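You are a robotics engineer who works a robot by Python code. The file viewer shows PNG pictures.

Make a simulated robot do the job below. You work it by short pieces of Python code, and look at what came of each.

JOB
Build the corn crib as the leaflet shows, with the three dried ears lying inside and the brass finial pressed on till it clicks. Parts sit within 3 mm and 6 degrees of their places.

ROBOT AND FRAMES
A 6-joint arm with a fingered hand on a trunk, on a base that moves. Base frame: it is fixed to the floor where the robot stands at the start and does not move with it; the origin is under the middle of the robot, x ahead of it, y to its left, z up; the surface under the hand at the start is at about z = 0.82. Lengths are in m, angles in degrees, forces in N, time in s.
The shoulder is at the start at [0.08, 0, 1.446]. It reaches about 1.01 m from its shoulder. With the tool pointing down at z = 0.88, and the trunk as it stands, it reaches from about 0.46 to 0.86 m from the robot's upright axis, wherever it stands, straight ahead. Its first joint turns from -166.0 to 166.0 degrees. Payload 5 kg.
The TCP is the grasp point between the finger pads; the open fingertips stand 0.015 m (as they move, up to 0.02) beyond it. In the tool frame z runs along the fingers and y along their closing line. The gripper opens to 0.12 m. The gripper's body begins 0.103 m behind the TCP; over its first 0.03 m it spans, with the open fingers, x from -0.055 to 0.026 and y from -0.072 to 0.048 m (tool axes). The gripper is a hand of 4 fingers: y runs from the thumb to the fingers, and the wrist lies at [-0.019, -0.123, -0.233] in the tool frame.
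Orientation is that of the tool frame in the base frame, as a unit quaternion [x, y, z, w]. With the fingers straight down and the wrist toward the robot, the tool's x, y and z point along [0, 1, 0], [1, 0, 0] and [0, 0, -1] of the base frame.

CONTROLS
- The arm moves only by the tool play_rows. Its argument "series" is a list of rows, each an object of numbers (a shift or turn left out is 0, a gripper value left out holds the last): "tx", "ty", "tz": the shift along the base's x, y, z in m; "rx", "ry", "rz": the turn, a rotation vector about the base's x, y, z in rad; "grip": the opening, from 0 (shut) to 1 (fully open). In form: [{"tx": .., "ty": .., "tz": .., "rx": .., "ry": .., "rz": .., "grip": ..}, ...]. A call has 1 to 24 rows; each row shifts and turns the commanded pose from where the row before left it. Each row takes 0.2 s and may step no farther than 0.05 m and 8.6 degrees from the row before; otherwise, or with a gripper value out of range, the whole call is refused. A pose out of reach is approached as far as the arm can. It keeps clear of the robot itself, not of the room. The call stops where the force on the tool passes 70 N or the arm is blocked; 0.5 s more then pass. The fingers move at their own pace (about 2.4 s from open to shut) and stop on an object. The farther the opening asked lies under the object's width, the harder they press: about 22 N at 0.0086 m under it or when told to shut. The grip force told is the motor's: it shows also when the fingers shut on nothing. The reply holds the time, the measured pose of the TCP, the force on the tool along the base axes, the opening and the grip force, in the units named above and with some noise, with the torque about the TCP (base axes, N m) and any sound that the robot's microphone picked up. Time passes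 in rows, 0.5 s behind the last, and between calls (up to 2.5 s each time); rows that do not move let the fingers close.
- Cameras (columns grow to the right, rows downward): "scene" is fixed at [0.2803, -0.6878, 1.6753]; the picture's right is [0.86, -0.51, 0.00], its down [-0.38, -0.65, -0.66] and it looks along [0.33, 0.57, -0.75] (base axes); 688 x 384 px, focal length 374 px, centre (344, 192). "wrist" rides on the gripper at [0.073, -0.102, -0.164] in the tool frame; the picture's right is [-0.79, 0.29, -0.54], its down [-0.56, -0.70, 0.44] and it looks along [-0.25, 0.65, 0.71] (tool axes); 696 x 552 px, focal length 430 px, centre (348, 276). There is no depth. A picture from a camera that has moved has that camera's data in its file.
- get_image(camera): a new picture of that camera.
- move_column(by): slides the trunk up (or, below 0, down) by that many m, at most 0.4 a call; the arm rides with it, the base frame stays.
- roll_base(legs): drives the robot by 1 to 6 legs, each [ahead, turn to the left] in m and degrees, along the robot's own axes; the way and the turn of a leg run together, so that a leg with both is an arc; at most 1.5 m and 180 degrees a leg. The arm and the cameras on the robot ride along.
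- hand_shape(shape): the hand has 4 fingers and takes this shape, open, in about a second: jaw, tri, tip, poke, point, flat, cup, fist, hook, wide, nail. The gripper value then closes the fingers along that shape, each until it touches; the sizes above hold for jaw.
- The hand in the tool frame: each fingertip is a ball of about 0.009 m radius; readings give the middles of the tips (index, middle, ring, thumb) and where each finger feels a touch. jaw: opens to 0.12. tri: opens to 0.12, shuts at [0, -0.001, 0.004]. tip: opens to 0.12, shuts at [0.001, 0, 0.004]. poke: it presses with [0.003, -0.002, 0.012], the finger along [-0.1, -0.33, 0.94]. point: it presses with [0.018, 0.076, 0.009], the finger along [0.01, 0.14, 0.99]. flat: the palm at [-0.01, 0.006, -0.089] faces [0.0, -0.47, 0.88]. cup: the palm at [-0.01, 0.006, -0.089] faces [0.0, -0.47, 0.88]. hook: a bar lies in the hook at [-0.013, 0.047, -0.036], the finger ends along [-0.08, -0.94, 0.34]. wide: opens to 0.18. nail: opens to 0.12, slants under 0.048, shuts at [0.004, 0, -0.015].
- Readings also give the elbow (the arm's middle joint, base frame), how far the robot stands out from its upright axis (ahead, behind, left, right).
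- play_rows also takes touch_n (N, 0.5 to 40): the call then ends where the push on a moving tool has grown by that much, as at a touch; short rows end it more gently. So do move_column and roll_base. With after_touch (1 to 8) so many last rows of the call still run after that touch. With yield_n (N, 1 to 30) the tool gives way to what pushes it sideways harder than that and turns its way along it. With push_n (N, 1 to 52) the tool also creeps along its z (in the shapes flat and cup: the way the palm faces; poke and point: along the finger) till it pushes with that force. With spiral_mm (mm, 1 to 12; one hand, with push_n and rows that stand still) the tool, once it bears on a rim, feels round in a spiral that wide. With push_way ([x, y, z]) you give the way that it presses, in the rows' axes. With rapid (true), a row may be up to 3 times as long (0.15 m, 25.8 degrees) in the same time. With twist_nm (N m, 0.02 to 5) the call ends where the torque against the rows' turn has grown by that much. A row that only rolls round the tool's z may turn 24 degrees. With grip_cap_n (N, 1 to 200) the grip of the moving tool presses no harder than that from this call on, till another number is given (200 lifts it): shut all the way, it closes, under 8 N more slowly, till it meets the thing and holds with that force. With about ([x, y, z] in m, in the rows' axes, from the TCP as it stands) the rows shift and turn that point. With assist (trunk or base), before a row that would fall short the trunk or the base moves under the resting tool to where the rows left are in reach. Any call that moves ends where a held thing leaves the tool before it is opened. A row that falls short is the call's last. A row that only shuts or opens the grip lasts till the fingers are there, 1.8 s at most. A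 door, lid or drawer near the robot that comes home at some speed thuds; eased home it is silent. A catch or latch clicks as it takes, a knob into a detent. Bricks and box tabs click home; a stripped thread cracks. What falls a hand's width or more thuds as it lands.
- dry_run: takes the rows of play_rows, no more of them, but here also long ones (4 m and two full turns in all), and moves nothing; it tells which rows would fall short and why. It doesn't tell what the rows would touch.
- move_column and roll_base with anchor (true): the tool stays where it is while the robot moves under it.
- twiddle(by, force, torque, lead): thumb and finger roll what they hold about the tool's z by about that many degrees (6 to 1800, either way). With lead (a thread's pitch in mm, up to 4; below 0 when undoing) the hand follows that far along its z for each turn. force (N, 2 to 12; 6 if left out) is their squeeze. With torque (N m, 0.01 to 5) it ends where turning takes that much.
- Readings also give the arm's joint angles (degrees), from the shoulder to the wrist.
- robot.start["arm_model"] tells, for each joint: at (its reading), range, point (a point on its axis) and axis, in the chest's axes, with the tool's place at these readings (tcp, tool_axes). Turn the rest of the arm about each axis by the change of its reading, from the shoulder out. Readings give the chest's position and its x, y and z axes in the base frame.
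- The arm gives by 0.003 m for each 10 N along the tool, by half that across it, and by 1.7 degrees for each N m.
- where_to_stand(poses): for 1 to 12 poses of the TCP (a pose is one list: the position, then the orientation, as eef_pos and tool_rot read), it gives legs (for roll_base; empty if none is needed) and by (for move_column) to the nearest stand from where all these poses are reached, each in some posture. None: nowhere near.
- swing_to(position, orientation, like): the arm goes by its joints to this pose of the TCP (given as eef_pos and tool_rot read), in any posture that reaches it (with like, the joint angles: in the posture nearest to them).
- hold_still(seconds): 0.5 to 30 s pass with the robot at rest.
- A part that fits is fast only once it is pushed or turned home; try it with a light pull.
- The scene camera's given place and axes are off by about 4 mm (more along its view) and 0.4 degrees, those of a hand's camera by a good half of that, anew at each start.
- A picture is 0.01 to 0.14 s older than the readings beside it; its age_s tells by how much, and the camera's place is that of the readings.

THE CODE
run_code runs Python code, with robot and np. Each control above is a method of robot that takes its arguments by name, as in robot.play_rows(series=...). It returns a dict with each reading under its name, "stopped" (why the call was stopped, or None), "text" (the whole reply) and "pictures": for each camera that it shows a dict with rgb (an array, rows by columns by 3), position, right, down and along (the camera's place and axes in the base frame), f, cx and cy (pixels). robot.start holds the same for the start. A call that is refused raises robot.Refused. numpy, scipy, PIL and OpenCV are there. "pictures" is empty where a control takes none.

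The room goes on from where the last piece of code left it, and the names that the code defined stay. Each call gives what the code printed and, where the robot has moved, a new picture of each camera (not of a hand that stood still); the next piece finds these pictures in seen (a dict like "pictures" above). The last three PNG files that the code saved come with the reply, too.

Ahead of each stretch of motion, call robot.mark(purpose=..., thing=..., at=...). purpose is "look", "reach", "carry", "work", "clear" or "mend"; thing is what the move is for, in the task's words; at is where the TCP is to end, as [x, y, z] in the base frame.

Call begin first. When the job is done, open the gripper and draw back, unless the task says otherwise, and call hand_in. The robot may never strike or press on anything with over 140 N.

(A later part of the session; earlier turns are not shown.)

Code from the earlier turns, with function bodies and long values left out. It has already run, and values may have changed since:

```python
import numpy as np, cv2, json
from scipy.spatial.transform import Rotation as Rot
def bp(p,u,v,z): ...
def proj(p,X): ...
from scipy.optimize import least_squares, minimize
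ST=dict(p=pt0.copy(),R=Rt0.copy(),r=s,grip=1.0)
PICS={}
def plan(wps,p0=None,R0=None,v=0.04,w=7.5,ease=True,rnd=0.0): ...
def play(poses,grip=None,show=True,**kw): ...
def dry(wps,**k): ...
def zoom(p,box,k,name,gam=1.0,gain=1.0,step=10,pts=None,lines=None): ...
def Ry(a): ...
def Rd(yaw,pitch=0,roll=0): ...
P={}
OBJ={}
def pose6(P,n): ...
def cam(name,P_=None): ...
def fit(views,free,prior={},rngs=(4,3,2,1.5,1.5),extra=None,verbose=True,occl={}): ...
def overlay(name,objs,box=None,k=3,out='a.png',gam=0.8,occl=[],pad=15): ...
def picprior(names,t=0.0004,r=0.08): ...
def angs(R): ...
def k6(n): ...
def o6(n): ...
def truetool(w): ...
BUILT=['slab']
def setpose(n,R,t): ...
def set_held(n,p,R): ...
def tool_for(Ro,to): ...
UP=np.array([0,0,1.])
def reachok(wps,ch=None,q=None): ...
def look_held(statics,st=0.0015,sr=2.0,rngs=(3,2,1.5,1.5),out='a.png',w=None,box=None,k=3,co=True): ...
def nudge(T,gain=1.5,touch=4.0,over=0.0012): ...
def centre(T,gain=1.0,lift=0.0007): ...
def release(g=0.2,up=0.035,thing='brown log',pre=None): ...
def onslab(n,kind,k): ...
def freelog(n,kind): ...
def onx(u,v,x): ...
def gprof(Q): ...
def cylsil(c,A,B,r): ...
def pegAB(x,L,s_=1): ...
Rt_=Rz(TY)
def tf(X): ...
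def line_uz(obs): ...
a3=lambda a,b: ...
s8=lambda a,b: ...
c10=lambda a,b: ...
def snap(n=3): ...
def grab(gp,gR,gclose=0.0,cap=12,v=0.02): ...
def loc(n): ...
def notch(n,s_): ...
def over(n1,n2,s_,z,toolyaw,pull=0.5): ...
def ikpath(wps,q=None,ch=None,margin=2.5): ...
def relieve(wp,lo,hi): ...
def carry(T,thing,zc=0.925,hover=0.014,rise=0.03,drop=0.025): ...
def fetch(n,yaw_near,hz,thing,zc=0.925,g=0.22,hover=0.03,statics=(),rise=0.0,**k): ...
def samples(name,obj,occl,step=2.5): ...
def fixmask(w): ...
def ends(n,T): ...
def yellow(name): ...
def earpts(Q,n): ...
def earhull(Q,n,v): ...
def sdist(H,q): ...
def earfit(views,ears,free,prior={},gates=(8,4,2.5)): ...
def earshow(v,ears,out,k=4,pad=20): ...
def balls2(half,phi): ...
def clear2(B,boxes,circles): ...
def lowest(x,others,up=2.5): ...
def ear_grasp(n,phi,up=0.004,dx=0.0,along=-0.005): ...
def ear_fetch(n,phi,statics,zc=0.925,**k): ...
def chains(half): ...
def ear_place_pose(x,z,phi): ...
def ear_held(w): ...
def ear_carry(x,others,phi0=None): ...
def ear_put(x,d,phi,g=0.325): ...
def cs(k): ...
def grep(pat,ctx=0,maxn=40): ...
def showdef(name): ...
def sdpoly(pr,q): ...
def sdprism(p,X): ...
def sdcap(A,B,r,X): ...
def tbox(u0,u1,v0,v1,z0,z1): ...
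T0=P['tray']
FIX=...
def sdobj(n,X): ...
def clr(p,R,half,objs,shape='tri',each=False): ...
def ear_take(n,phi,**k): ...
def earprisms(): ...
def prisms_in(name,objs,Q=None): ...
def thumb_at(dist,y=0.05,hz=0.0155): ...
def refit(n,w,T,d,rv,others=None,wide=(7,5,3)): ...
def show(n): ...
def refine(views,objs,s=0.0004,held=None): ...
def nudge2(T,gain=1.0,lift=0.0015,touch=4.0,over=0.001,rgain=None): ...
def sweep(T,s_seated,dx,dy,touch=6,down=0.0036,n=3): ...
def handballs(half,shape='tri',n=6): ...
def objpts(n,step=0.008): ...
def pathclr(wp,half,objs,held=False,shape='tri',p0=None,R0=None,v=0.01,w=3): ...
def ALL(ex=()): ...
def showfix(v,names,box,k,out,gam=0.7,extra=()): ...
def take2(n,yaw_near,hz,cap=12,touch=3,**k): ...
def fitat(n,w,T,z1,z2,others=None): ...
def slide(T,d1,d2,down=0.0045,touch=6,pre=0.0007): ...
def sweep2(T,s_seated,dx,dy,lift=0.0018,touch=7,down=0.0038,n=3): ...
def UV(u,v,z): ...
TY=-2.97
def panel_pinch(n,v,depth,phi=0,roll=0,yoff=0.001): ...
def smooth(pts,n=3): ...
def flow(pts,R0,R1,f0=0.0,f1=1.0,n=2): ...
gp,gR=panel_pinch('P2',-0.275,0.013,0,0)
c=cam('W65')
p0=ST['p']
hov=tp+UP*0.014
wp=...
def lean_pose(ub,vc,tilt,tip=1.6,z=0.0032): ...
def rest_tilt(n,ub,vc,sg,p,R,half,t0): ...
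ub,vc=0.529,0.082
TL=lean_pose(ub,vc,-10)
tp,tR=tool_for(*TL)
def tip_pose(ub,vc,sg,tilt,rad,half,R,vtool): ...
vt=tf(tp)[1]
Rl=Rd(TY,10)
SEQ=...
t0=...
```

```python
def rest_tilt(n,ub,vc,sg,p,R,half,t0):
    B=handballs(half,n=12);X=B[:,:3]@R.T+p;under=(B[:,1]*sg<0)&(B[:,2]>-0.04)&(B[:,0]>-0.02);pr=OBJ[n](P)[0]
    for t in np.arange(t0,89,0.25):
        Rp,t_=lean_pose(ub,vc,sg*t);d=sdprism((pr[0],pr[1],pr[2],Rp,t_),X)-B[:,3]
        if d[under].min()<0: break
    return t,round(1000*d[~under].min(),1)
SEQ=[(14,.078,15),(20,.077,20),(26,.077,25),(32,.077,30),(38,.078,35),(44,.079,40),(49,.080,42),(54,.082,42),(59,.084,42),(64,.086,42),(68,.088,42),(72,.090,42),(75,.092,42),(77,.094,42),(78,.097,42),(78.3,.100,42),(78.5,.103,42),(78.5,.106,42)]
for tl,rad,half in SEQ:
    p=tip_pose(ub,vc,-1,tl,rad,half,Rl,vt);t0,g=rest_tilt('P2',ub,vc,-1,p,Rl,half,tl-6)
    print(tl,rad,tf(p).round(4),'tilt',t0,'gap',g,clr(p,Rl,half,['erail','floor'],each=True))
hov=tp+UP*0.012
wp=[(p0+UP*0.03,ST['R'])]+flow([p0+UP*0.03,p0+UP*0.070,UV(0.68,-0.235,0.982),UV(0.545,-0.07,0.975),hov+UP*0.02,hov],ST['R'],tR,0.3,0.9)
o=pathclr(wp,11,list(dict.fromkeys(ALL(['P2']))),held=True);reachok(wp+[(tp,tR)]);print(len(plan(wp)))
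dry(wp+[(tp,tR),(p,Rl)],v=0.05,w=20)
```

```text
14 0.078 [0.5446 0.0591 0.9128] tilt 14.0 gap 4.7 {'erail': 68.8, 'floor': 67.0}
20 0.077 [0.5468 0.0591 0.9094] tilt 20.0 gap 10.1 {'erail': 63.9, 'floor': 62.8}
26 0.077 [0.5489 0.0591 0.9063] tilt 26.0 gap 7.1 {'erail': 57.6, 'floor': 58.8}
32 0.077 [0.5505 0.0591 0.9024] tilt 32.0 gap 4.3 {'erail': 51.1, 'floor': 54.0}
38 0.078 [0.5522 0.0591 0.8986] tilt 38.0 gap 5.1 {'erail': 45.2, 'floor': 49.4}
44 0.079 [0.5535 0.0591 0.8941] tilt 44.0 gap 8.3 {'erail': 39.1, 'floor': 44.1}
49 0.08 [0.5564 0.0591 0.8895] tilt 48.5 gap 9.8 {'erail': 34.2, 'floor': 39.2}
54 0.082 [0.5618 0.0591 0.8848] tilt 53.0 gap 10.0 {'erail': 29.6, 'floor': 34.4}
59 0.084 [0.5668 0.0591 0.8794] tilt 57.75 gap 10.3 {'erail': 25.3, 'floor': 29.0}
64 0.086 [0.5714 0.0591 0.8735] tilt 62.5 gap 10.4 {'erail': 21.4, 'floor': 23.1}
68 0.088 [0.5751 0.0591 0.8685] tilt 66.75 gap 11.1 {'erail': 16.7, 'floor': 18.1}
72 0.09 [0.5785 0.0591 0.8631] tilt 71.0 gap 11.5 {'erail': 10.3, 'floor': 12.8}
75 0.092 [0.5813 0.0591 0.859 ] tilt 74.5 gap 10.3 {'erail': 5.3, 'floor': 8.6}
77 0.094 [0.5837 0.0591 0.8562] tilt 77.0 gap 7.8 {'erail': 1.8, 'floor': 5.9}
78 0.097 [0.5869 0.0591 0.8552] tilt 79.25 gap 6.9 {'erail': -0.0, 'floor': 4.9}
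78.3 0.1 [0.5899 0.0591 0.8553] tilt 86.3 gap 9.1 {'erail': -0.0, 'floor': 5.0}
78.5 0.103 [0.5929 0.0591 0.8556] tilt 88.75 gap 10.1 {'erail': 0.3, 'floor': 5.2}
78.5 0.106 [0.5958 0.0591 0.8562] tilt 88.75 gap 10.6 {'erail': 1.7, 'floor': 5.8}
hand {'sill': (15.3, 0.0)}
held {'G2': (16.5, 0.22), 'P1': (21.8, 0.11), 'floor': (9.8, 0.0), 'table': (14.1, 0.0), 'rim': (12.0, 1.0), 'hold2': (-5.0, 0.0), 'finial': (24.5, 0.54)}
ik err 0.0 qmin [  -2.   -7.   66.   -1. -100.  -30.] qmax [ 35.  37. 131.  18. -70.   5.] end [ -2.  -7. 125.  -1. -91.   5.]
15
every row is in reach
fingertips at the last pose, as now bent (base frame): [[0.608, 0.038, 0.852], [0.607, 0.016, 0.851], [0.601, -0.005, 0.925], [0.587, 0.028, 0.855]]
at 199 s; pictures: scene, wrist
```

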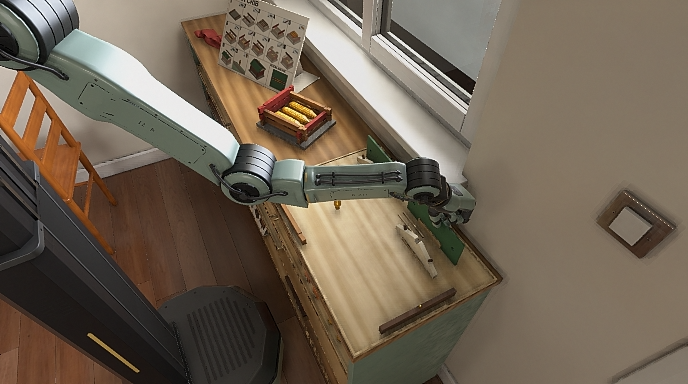

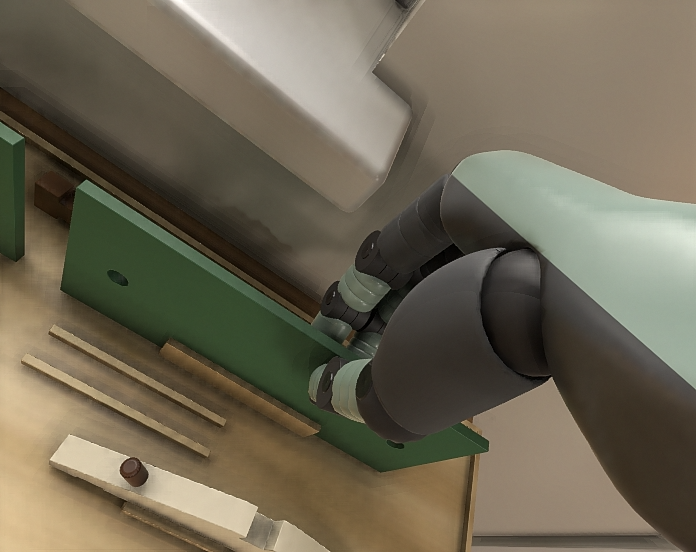

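```python
robot.mark(purpose='carry',thing='green roof panel (out of the way of the hidden logs)',at=tp.tolist())
ps=[(p0+UP*0.008,ST['R']),(p0+UP*0.022,ST['R'])]+plan(wp[1:],p0=p0+UP*0.022,R0=ST['R'])
r=play(ps);print(r['text'][-200:] if 'sound' in r['text'] else '')
w=look_held(['B1','G1','P1']+BUILT,sr=4,box=(0,0,600,552),k=2.4);print(tf(pose6(P,'P2')[1]),P['P2.yaw'],P['P2.pitch'],P['P2.roll'])
```

```text
t=202.6 p=[0.5438, 0.0316, 0.926] F=[-0.6, 0.6, 0.1] T=[0.02, -0.01, 0.0] w=0.0007 gf=14.2 q=[-1.9, -6.1, 0.0, 126.4, -1.1, -93.0, 5.0] stop=None | touch: [[0.0118, 0.0038, 0.0044], [-0.0109, 0.0039, 0.0038], -, [-0.0001, -0.0032, 0.0037]] ; joints allow a turn about the tool's z of: [50.0, -70.0]

W89 [0.5439 0.0319 0.9255] [-2.91  9.61  1.38]
coarse (np.float64(1.5), np.float64(0.0), 0, 0) 9.51
in hand [20.5924 -0.8259 83.0738] [-178.96    0.02  179.7 ]
W89.tx=-0.99±0.16; W89.ty=1.61±0.38; W89.tz=0.65±0.11; W89.rx=0.07±0.06; W89.ry=0.12±0.03; W89.rz=0.04±0.03; P2.x=529.29±0.08; P2.y=54.14±0.10; P2.z=842.58±0.25; P2.yaw=-94.15±0.06; P2.pitch=0.70±0.13; P2.roll=-10.66±0.09
W89/B1:173,0.28  W89/G1:102,0.21  W89/P1:136,0.26  W89/slab:175,0.69  W89/B5:106,0.55  W89/R2:84,0.19  W89/B2:154,0.46  W89/P2:174,0.13
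in hand [20.02   -1.1926 83.4804] [-178.94    0.44  178.84]
[0.5258 0.0815 0.8426] -94.14942861548936 0.7006488265119469 -10.660790503596743
at 203 s; pictures: scene, wrist, a.png
```

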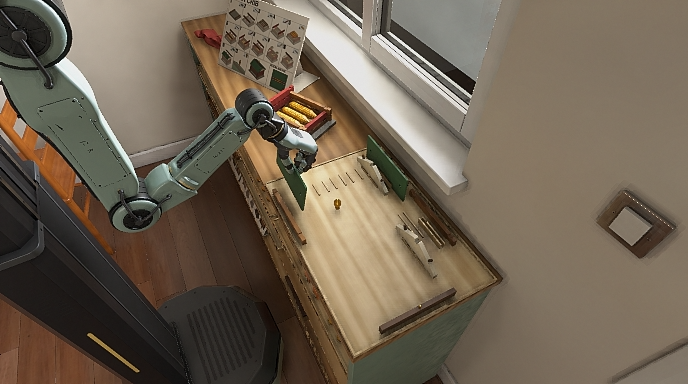

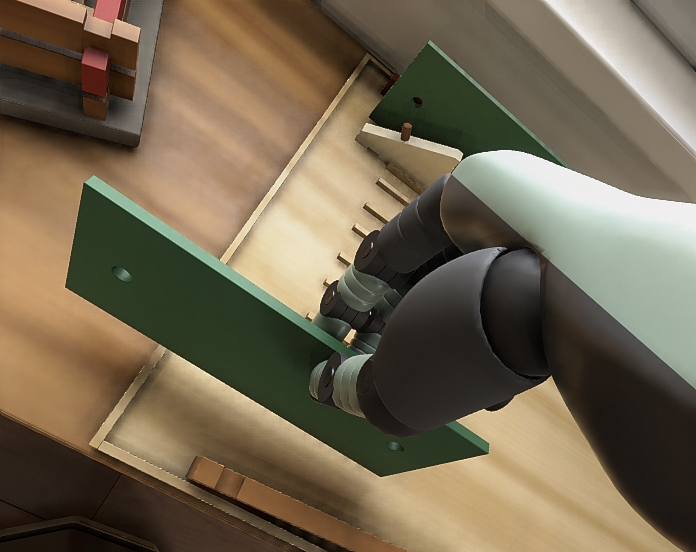

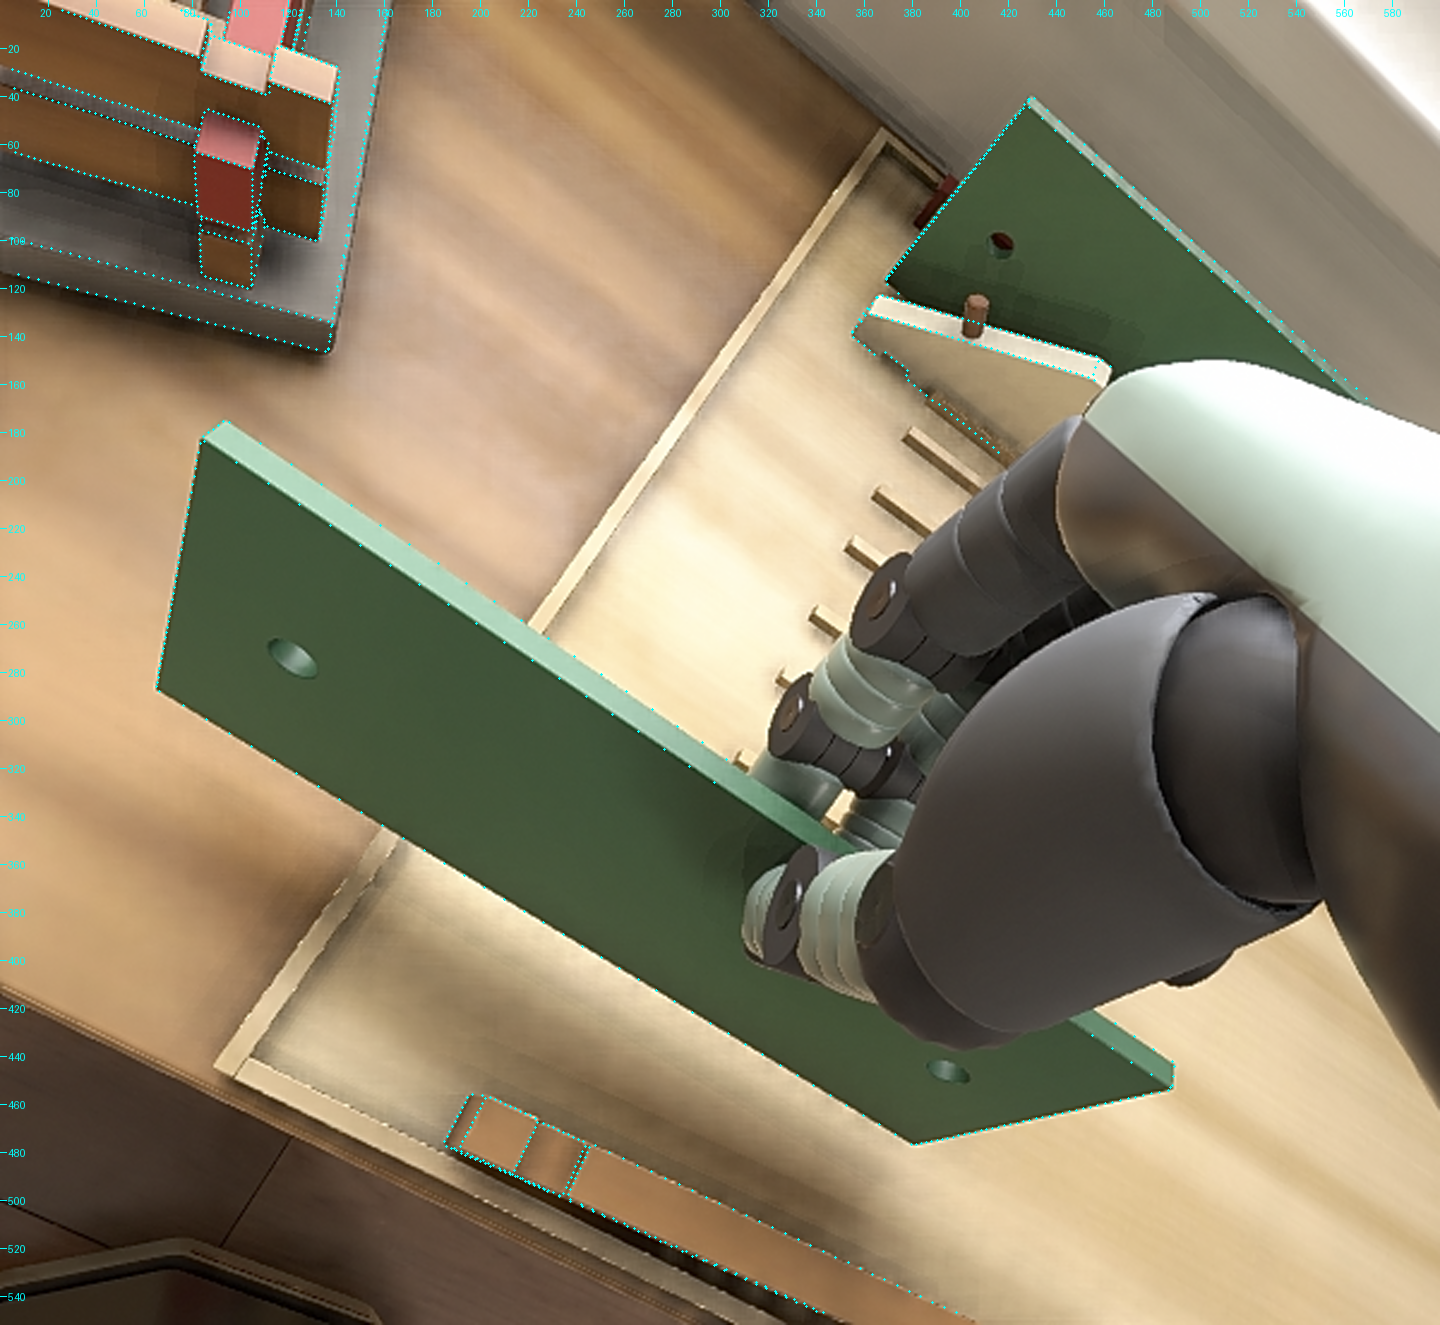

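```python
tp,tR=tool_for(*TL)
r=play(plan([(tp-UP*0.0006,tR)],v=0.004,ease=False),touch_n=2.5)
Rl=Rd(TY,10,1.6);vt=tf(tp)[1]
S1=[(12,.078,14),(17,.0775,18),(23,.077,23),(30,.077,28),(37,.0775,33),(43,.078,38),(48,.079,42),(52,.080,42)]
ps=[(tip_pose(ub,vc,-1,tl,rad,half,Rl,vt),Rl) for tl,rad,half in S1];gs=[(2*h-18)/120 for _,_,h in S1];gs[-1]=None
print(np.round(tf(np.array([p for p,_ in ps])),4),tf(ST['p']))
r=play(ps,grip=gs)
w=snap();setpose('P2',*lean_pose(ub,vc,-51))
fit({w:['B1','G1','P1']},k6(w),picprior([w],0.0012,0.2),rngs=(5,3),verbose=False)
fit({w:['B1','G1','P1','P2']},k6(w)+o6('P2'),picprior([w],0.0012,0.2),rngs=(10,6,3,2));ST['p'],ST['R']=truetool(w)
print(tf(pose6(P,'P2')[1]),ST['r']['fingertips']);overlay(w,['B1','G1','P1','P2'],box=(0,0,600,552),k=2.4)
```

```text
t=203.5 p=[0.5447, 0.0305, 0.9154] F=[-0.7, -0.3, -1.1] T=[0.01, 0.01, -0.01] w=0.0007 gf=13.8 q=[-0.5, -7.0, 0.0, 125.1, 1.0, -90.2, 3.4] stop=None | touch: [[0.0118, 0.0054, 0.0044], [-0.0108, 0.0035, 0.0036], -, [-0.0003, -0.0031, 0.004]] ; joints allow a turn about the tool's z of: [60.0, -80.0]
[[0.543  0.0589 0.9136]
 [0.5453 0.0589 0.9113]
 [0.5474 0.0589 0.908 ]
 [0.5503 0.0589 0.9037]
 [0.5529 0.0589 0.8988]
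 [0.5539 0.0589 0.8941]
 [0.5549 0.0589 0.89  ]
 [0.5587 0.0589 0.886 ]] [0.5405 0.0591 0.9129]
t=205.6 p=[0.5616, 0.0284, 0.8875] F=[-0.6, 0.1, -0.7] T=[-0.01, 0.02, -0.01] w=0.0507 gf=0.1 q=[-1.0, -5.1, 0.0, 118.9, -0.3, -86.8, 4.5] stop=None | joints allow a turn about the tool's z of: [70.0, -90.0]
W90 [0.5618 0.0291 0.8881] [-2.9  10.07  1.76]
W90.tx=-0.24±0.30; W90.ty=-0.66±0.56; W90.tz=-0.39±0.20; W90.rx=0.00±0.09; W90.ry=0.01±0.05; W90.rz=0.09±0.03; P2.x=532.28±0.23; P2.y=49.48±0.55; P2.z=835.31±1.22; P2.yaw=-91.16±0.24; P2.pitch=6.16±0.75; P2.roll=-42.96±2.16
W90/B1:158,0.21  W90/G1:125,0.24  W90/P1:161,0.34  W90/P2:30,0.53
[0.529  0.077  0.8353] [[0.0119, 0.0382, 0.0053], [-0.0116, 0.0363, 0.0044], [-0.0333, -0.0081, -0.0645], [0.0002, -0.037, 0.005]]
at 206 s; pictures: scene, wrist, a.png
```

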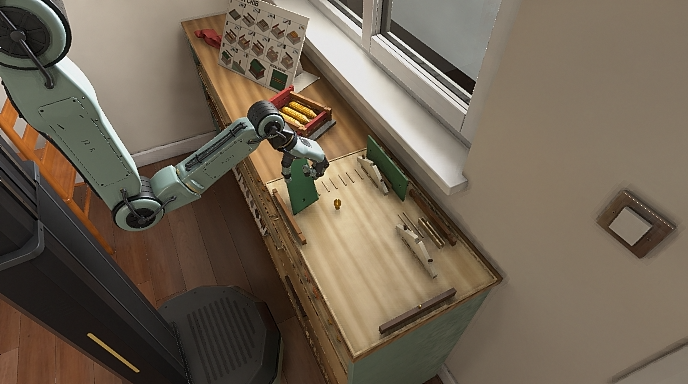

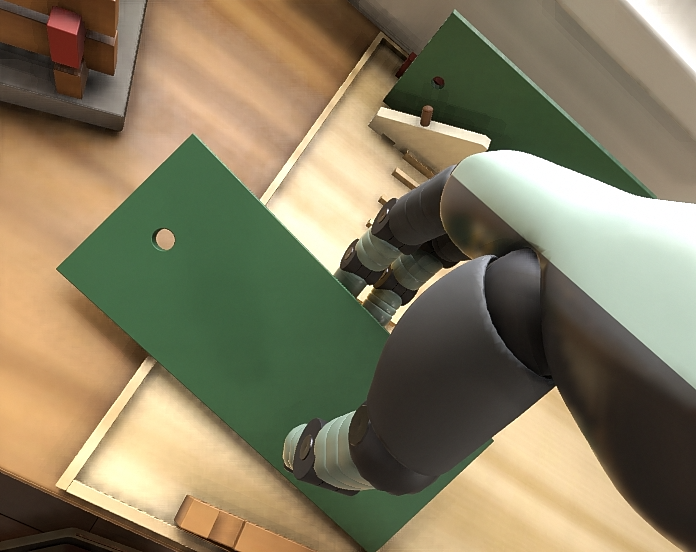

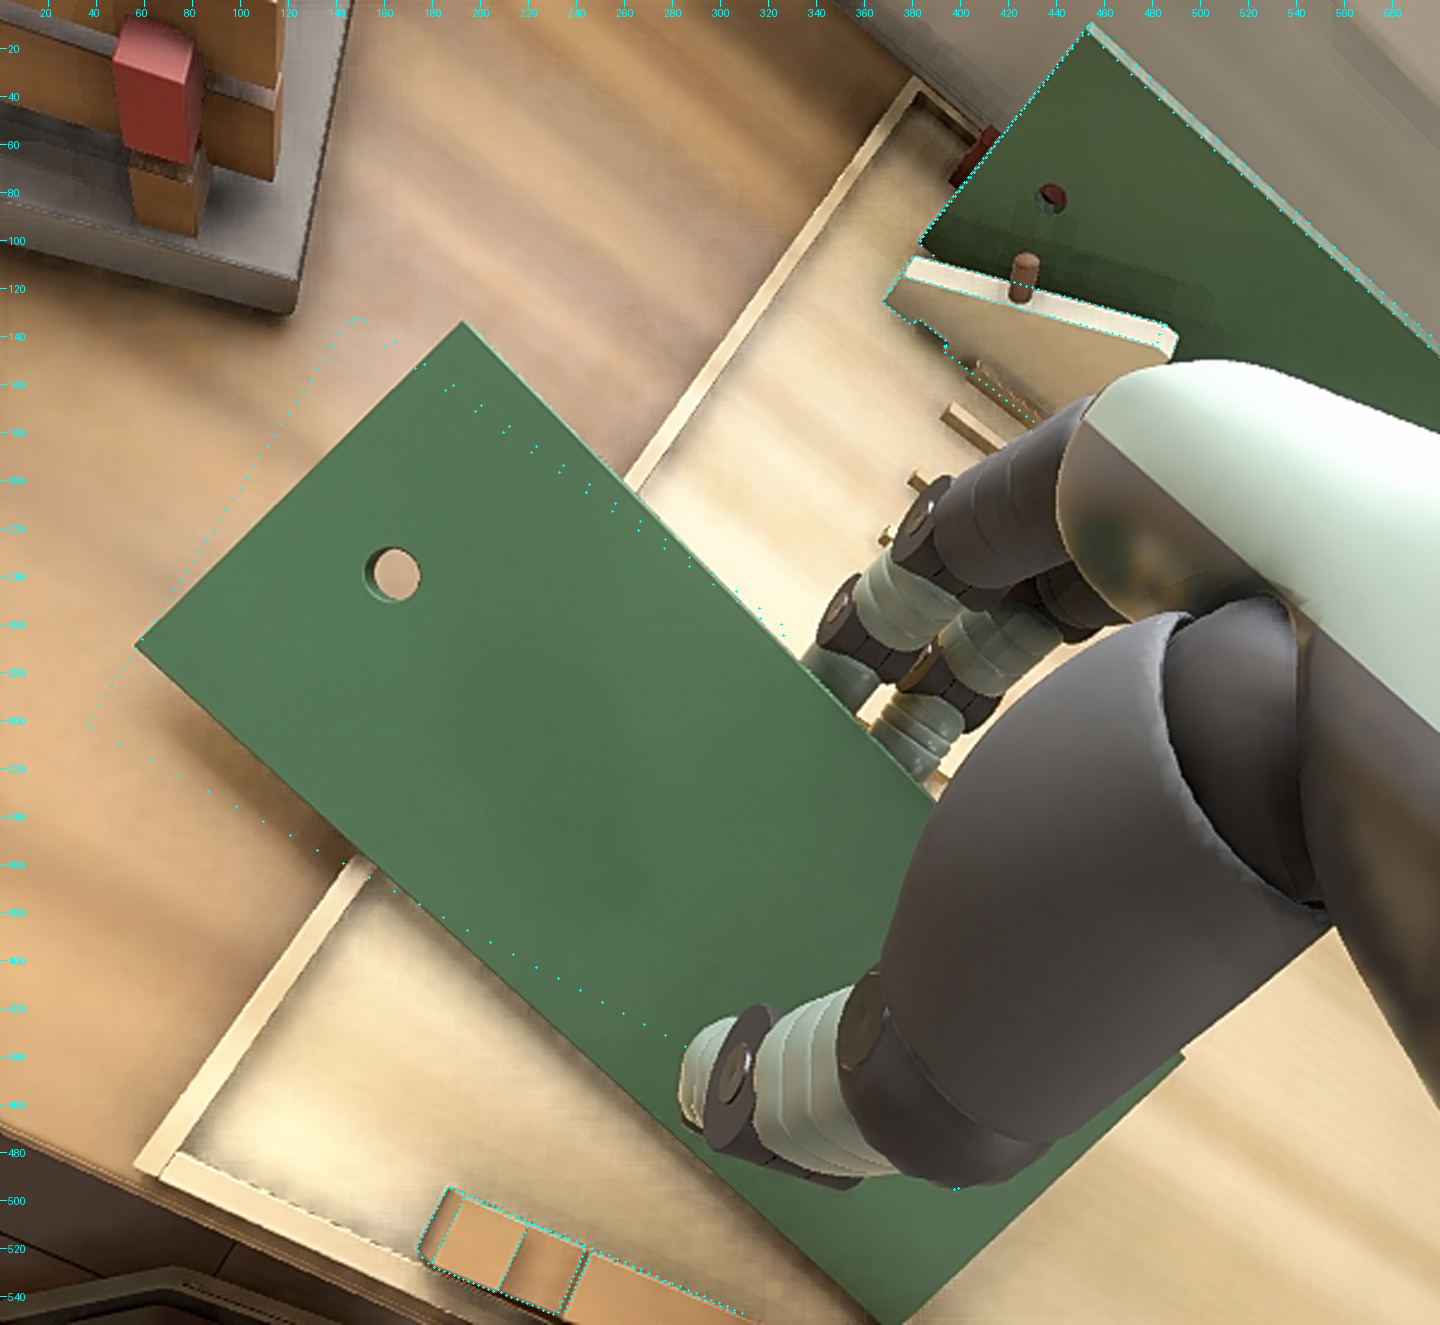

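```python
def pnp(n,w,pairs,init=None):
    c=cam(w);keys=o6(n)
    def f(x):
        R=Rot.from_euler('ZYX',x[3:],degrees=True).as_matrix();return np.concatenate([proj(c,(x[:3]+R@np.array(X))[None])[0]-uv for X,uv in pairs])
    R,t=init or pose6(P,n);s_=least_squares(f,np.r_[t,Rot.from_matrix(R).as_euler('ZYX',degrees=True)],x_scale=[.001]*3+[1]*3)
    setpose(n,Rot.from_euler('ZYX',s_.x[3:],degrees=True).as_matrix(),s_.x[:3]);print('pnp',s_.x,abs(s_.fun).max())
L2,H_,t2=P['pL']/2,P['pH'],P['pT']/2
r_=robot.get_image(camera='wrist');print(r_['text'][:600] if 'text' in r_ else r_.keys())
w=snap();fit({w:['B1','G1','P1']},k6(w),picprior([w],0.0012,0.2),rngs=(5,3),verbose=False)
pnp('P2',w,[((-L2,-t2,0),(57,268)),((-L2,-t2,H_),(192,134)),((L2,-t2,H_),(493,440)),((L2,-t2,0),(372,553))],lean_pose(ub,vc,-51))
fit({w:['B1','G1','P1','P2']},k6(w)+o6('P2'),picprior([w],0.0012,0.2),rngs=(6,3,2));ST['p'],ST['R']=truetool(w)
Rp,t_=pose6(P,'P2')
for X in((-L2,t2,0),(L2,t2,0),(-L2,t2,H_),(L2,t2,H_)): print(tf(t_+Rp@np.array(X)).round(4))
overlay(w,['B1','G1','P1','P2'],box=(0,0,600,552),k=2.4);zoom(PICS['S'+w[1:]],(255,120,385,250),7,'b.png')
print(PICS['S'+w[1:]]['tips'],clr(ST['p'],ST['R'],42,['P2']),clr(ST['p'],ST['R'],37,['P2']))
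```

```text
taken
W91 [0.5618 0.0291 0.8881] [-2.9  10.07  1.76]
pnp [   0.5253    0.0574    0.8331 -105.2247    1.7493  -54.0415] 0.43803876786313367
W91.tx=-0.25±0.30; W91.ty=-0.65±0.56; W91.tz=-0.38±0.20; W91.rx=0.00±0.09; W91.ry=0.02±0.05; W91.rz=0.09±0.03; P2.x=524.09±0.10; P2.y=57.23±0.16; P2.z=834.75±0.44; P2.yaw=-105.14±0.09; P2.pitch=1.99±0.17; P2.roll=-54.62±0.22
W91/B1:158,0.21  W91/G1:126,0.24  W91/P1:161,0.34  W91/P2:154,0.12
[0.5452 0.1913 0.8362]
[ 0.4989 -0.0233  0.8286]
[0.6176 0.1738 0.889 ]
[ 0.5713 -0.0408  0.8814]
[[0.0119, 0.0382, 0.0053], [-0.0116, 0.0363, 0.0044], [-0.0333, -0.0081, -0.0645], [0.0002, -0.037, 0.005]] 0.1 -3.4
at 206 s; pictures: a.png, b.png
```

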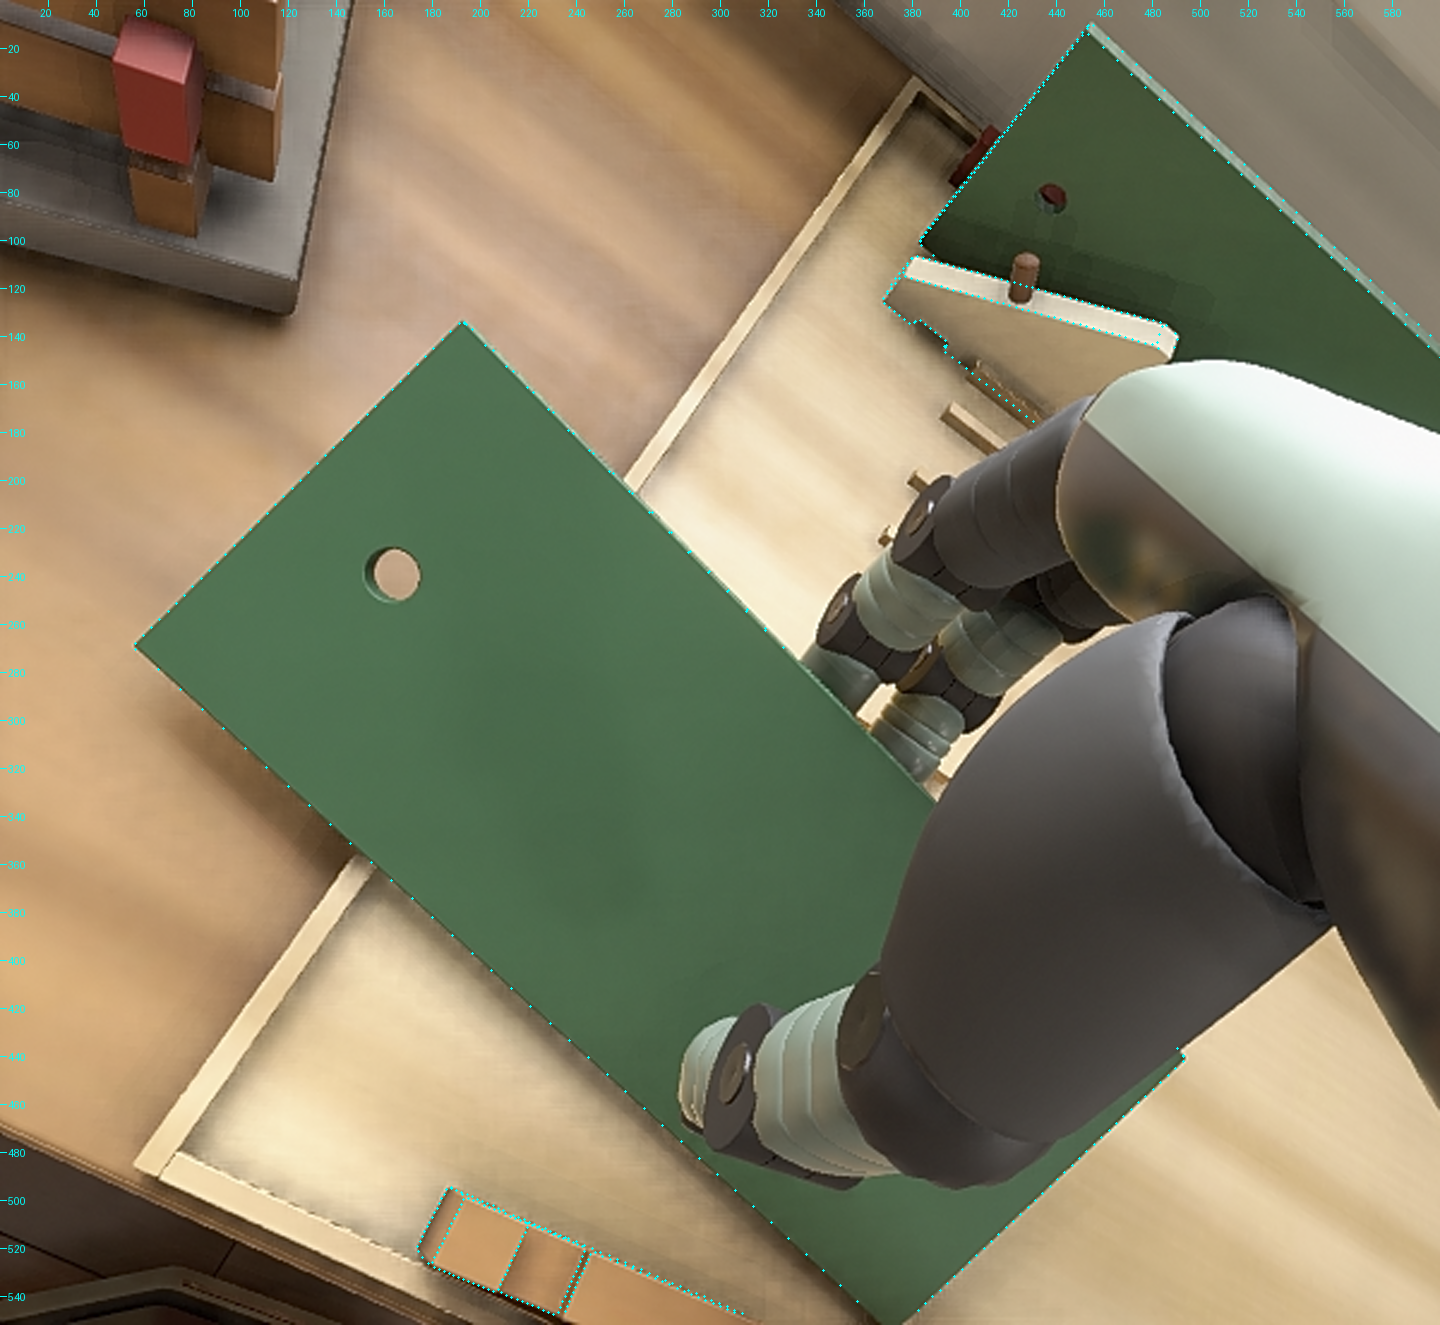

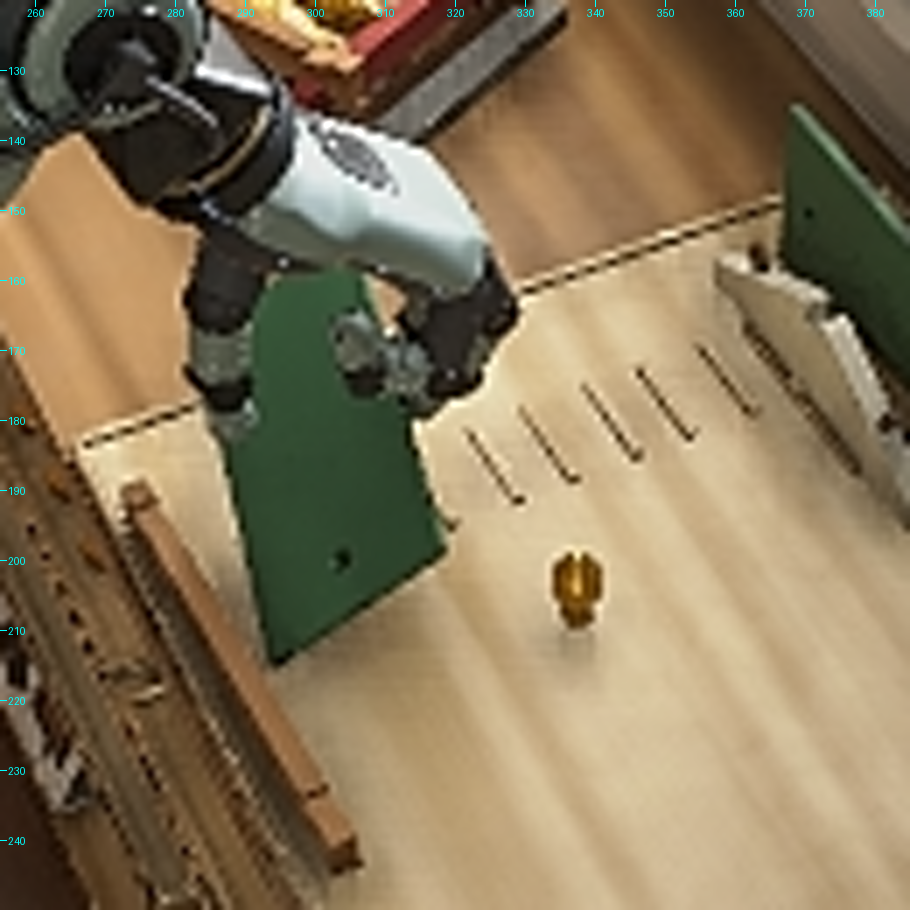

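```python
def hinge_of(n,sg):
    Rp,t_=pose6(P,n);return t_-Rp[:,1]*P['pT']/2*sg,Rp[:,0]
def lean2(Hc,ax,sg,tilt):
    y0=np.cross(UP,ax);y0/=np.linalg.norm(y0);R=Rot.from_rotvec(ax*np.radians(sg*tilt)).as_matrix()@np.c_[ax,y0,np.cross(ax,y0)]
    return R,Hc+R[:,1]*P['pT']/2*sg
def tip2(Hc,ax,sg,tilt,rad,half,R,along):
    f,t=chains(half);b=np.array([0,f[0,0]-1,f[0,1]+1.5] if sg<0 else [0,t[0,0]+0.5,t[0,1]+3.8])/1000
    Rp,_=lean2(Hc,ax,sg,tilt);return Hc+ax*along+Rp[:,2]*rad-sg*Rp[:,1]*0.009-R@b
def rest2(n,Hc,ax,sg,p,R,half,t0):
    B=handballs(half,n=12);X=B[:,:3]@R.T+p;under=(B[:,1]*sg<0)&(B[:,2]>-0.04)&(B[:,0]>-0.02);pr=OBJ[n](P)[0]
    for t in np.arange(t0,89,0.25):
        d=sdprism((pr[0],pr[1],pr[2],*lean2(Hc,ax,sg,t)),X)-B[:,3]
        if d[under].min()<0: break
    return t,round(1000*d[~under].min(),1)
Hc,ax=hinge_of('P2',-1);al=(ST['p']-Hc)@ax;print(al,tf(Hc))
ps=[]
for i,(tl,rad) in enumerate([(56,.083),(59,.084),(63,.0855),(67,.0875),(70.5,.0895),(73.5,.092),(75.5,.094),(76.6,.096),(77.2,.098),(77.4,.100),(77.5,.103),(77.3,.107)]):
    f=min(1,(i+1)/4);R=Rd(TY-12.2*f,10,1.8);p=tip2(Hc,ax,-1,tl,rad,42,R,al-0.006*f);ps.append((p,R))
    print(tl,rad,tf(p).round(4),rest2('P2',Hc,ax,-1,p,R,42,tl-8),clr(p,R,42,['erail','floor','finial','B1'],each=True))
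```

```text
0.014777415048137196 [0.5221 0.084  0.8324]
56 0.083 [0.5523 0.056  0.8839] (np.float64(54.25), np.float64(6.4)) {'erail': 28.2, 'floor': 33.2, 'finial': 66.3, 'B1': 34.4}
59 0.084 [0.5556 0.0591 0.8805] (np.float64(57.25), np.float64(7.4)) {'erail': 24.8, 'floor': 29.8, 'finial': 65.9, 'B1': 34.4}
63 0.0855 [0.5597 0.062  0.8758] (np.float64(61.5), np.float64(9.0)) {'erail': 20.1, 'floor': 25.1, 'finial': 64.8, 'B1': 34.3}
67 0.0875 [0.5642 0.0649 0.871 ] (np.float64(65.75), np.float64(10.4)) {'erail': 15.5, 'floor': 20.3, 'finial': 64.0, 'B1': 35.9}
70.5 0.0895 [0.5674 0.0643 0.8665] (np.float64(69.5), np.float64(10.9)) {'erail': 11.8, 'floor': 15.8, 'finial': 60.9, 'B1': 36.8}
73.5 0.092 [0.5708 0.0638 0.8626] (np.float64(73.0), np.float64(11.6)) {'erail': 9.6, 'floor': 11.9, 'finial': 58.3, 'B1': 38.7}
75.5 0.094 [0.5732 0.0633 0.8599] (np.float64(75.75), np.float64(9.9)) {'erail': 9.0, 'floor': 9.2, 'finial': 56.7, 'B1': 40.3}
76.6 0.096 [0.5754 0.0629 0.8586] (np.float64(77.6), np.float64(8.7)) {'erail': 8.2, 'floor': 7.9, 'finial': 55.5, 'B1': 42.2}
77.2 0.098 [0.5775 0.0625 0.858 ] (np.float64(79.2), np.float64(8.3)) {'erail': 6.4, 'floor': 7.3, 'finial': 54.6, 'B1': 44.1}
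77.4 0.1 [0.5794 0.062  0.8581] (np.float64(84.9), np.float64(10.2)) {'erail': 5.4, 'floor': 7.4, 'finial': 53.9, 'B1': 46.0}
77.5 0.103 [0.5823 0.0614 0.8586] (np.float64(88.75), np.float64(12.0)) {'erail': 4.5, 'floor': 7.9, 'finial': 53.0, 'B1': 48.9}
77.3 0.107 [0.5861 0.0606 0.8598] (np.float64(88.8), np.float64(13.1)) {'erail': 5.0, 'floor': 9.1, 'finial': 52.2, 'B1': 52.8}
at 206 s; pictures: none, as the robot has not moved
```

```python
for n in ['play','plan','go','flow','relieve','Rd','sync','snap','still','dry','arc']:
    showdef(n)
print(ST.keys())
print([ (np.round(p[0],4).tolist(), p[2] if len(p)>2 else None) for p in ps])
```

```text
# play code4 def play(poses,grip=None,show=True,**kw):
    rows=torows(poses,grip=grip);r=None
    n=len(rows);nc=int(np.ceil(n/24));sz=int(np.ceil(n/nc))
    for i in range(0,n,sz):
        r=robot.play_rows(series=rows[i:i+sz],**kw);upd(r,show)
        if r['stopped']:
            ST['p'],ST['R']=meas(r);return r
        ST['p'],ST['R']=poses[min(i+sz,n)-1]
    return r

# plan code4 def plan(wps,p0=None,R0=None,v=0.04,w=7.5,ease=True,rnd=0.0):
    """wps: list of (p,R or None). returns list of (p,R) poses, one per row"""
    p0=ST['p'] if p0 is None else p0;R0=ST['R'] if R0 is None else R0
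    P=[np.array(p0,float)];Rs=[R0]
    for p,R in wps:
        P.append(np.array(p,float));Rs.append(Rs[-1] if R is None else R)
    L=[max(np.linalg.norm(P[i+1]-P[i])/v,np.degrees(Rot.from_matrix(Rs[i+1]@Rs[i].T).magnitude())/w,1e-6) for i in range(len(wps))]
    cum=np.r_[0,np.cumsum(L)];T=cum[-1]
    if ease and T>1.5:
        n=int(np.ceil(T+1.0-1e-6));wt=np.ones(n);wt[0]=wt[-1]=0.5
    else:
        n=max(1,int(np.ceil(T-1e-6)));wt=np.ones(n)
    ss=np.cumsum(wt)/wt.sum()*T
    sl=Slerp(cum,Rot.from_matrix(Rs));P=np.array(P)
    return [(np.array([np.interp(x,cum,P[:,k]) for k in range(3)]),sl(min(x,T)).as_matrix()) for x in ss]

# go code4 def go(wps,grip=None,v=0.04,w=7.5,ease=True,**kw):
    return play(plan(wps,v=v,w=w,ease=ease),grip=grip,**kw)

# flow code122 def flow(pts,R0,R1,f0=0.0,f1=1.0,n=2):
    ps=np.array(smooth(pts,n));s_=np.r_[0,np.cumsum(np.linalg.norm(np.diff(ps,axis=0),axis=1))];s_/=s_[-1]
    sl=Slerp([0,1],Rot.from_matrix([R0,R1]));return [(p,sl(float(np.clip((x-f0)/(f1-f0),0,1))).as_matrix()) for p,x in zip(ps[1:],s_[1:])]

# relieve code50 def relieve(wp,lo,hi):
    """lean the tool a little on the free middle part wp[lo:hi] where a joint would reach its limit"""
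    n=hi-lo;b=np.sin(np.linspace(0,np.pi,n+2)[1:-1])**0.7
    for mag in(0,5,10,15):
        best=None
        for ang in ([0] if mag==0 else range(0,360,45)):
            rv=np.radians(mag)*np.array([np.cos(np.radians(ang)),np.sin(np.radians(ang)),0])
            w2=[(p,Rot.from_rotvec(rv*b[i-lo]).as_matrix()@R) if lo<=i<hi else (p,R) for i,(p,R) in enumerate(wp)]
            bad,Q=ikpath(w2)
            if best is None or bad<best[0]: best=(bad,w2,ang)
        if best[0]<0.5:
            if mag: print('lean',mag,best[2])
            return best[1]
    print('no relief',best[0]);return None

# Rd code8 def Rd(yaw,pitch=0,roll=0): return Rz(yaw)@RD@Rx(pitch)@Ry(roll)

# sync code19 def sync():
    ST['p'],ST['R']=toolpose(robot.get_image(camera='wrist')['pictures']['wrist'])

# snap code48 def snap(n=3):
    w=_snap(n,False);fixmask(w);sname='S'+w[1:];pic('scene',sname,3);PICS[sname]['tips']=ST['r']['fingertips'];return w

# still code22 def still(n=1): return [(ST['p'].copy(),ST['R'].copy())]*n

# dry code4 def dry(wps,**k):
    r=robot.dry_run(series=torows(plan(wps,**k))[:24]);print(r['text'] if isinstance(r,dict) else r)

# arc code24 def arc(p0,R0,p1,R1,zc,rise=0.03,drop=0.03,n=14):
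    """flowing path: straight up by rise, over at height zc, straight down by drop"""
    a=p0+UP*rise;b=p1+UP*drop;d=np.linalg.norm((b-a)[:2]);k=min(0.3,0.05/max(d,1e-3))
    ha=np.r_[a[:2],max(zc,a[2])];hb=np.r_[b[:2],max(zc,b[2])]
    m1=ha+(hb-ha)*k;m2=hb+(ha-hb)*k;pts=[]
    for s_ in(0,0.33,0.66,1): pts.append((1-s_)**2*a+2*s_*(1-s_)*ha+s_**2*m1)
    for s_ in np.linspace(0,1,6)[1:-1]: pts.append(m1+(m2-m1)*s_)
    for s_ in(0,0.33,0.66,1): pts.append((1-s_)**2*m2+2*s_*(1-s_)*hb+s_**2*b)
    pts=np.array(pts);u=np.r_[0,np.cumsum(np.linalg.norm(np.diff(pts[:,:2],axis=0),axis=1))];u=u/u[-1] if u[-1]>1e-6 else np.linspace(0,1,len(pts))
    sl=Slerp([0,1],Rot.from_matrix([R0,R1]));w=[(p,sl(min(1,x)).as_matrix()) for p,x in zip(pts,u)]
    if rise<1e-6: w=w[1:]
    return w+([(p1,R1)] if drop>1e-6 else [])

dict_keys(['p', 'R', 'r', 'grip'])
[([0.5545, 0.0273, 0.8839], None), ([0.5579, 0.0302, 0.8805], None), ([0.5622, 0.0329, 0.8758], None), ([0.5668, 0.0356, 0.871], None), ([0.57, 0.0348, 0.8665], None), ([0.5733, 0.0341, 0.8626], None), ([0.5758, 0.0335, 0.8599], None), ([0.5779, 0.033, 0.8586], None), ([0.5799, 0.0325, 0.858], None), ([0.5818, 0.0319, 0.8581], None), ([0.5847, 0.0312, 0.8586], None), ([0.5884, 0.0301, 0.8598], None)]
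at 206 s; pictures: none, as the robot has not moved
```

```python
robot.mark(purpose='carry',thing='green roof panel (laid aside flat)',at=ps[-1][0].tolist())
r=play(ps)
w=snap();print(w)
```

```text
t=208.4 p=[0.5886, 0.0286, 0.8594] F=[0.6, 0.0, -0.4] T=[0.0, 0.0, 0.02] w=0.066 gf=0.0 q=[-3.8, -2.7, 0.0, 111.4, -7.0, -82.8, 18.9] stop=None | joints allow a turn about the tool's z of: [70.0, -110.0]
W92 [0.5884 0.0295 0.8597] [-15.17  10.18   1.92]
W92
at 208 s; pictures: scene, wrist
```

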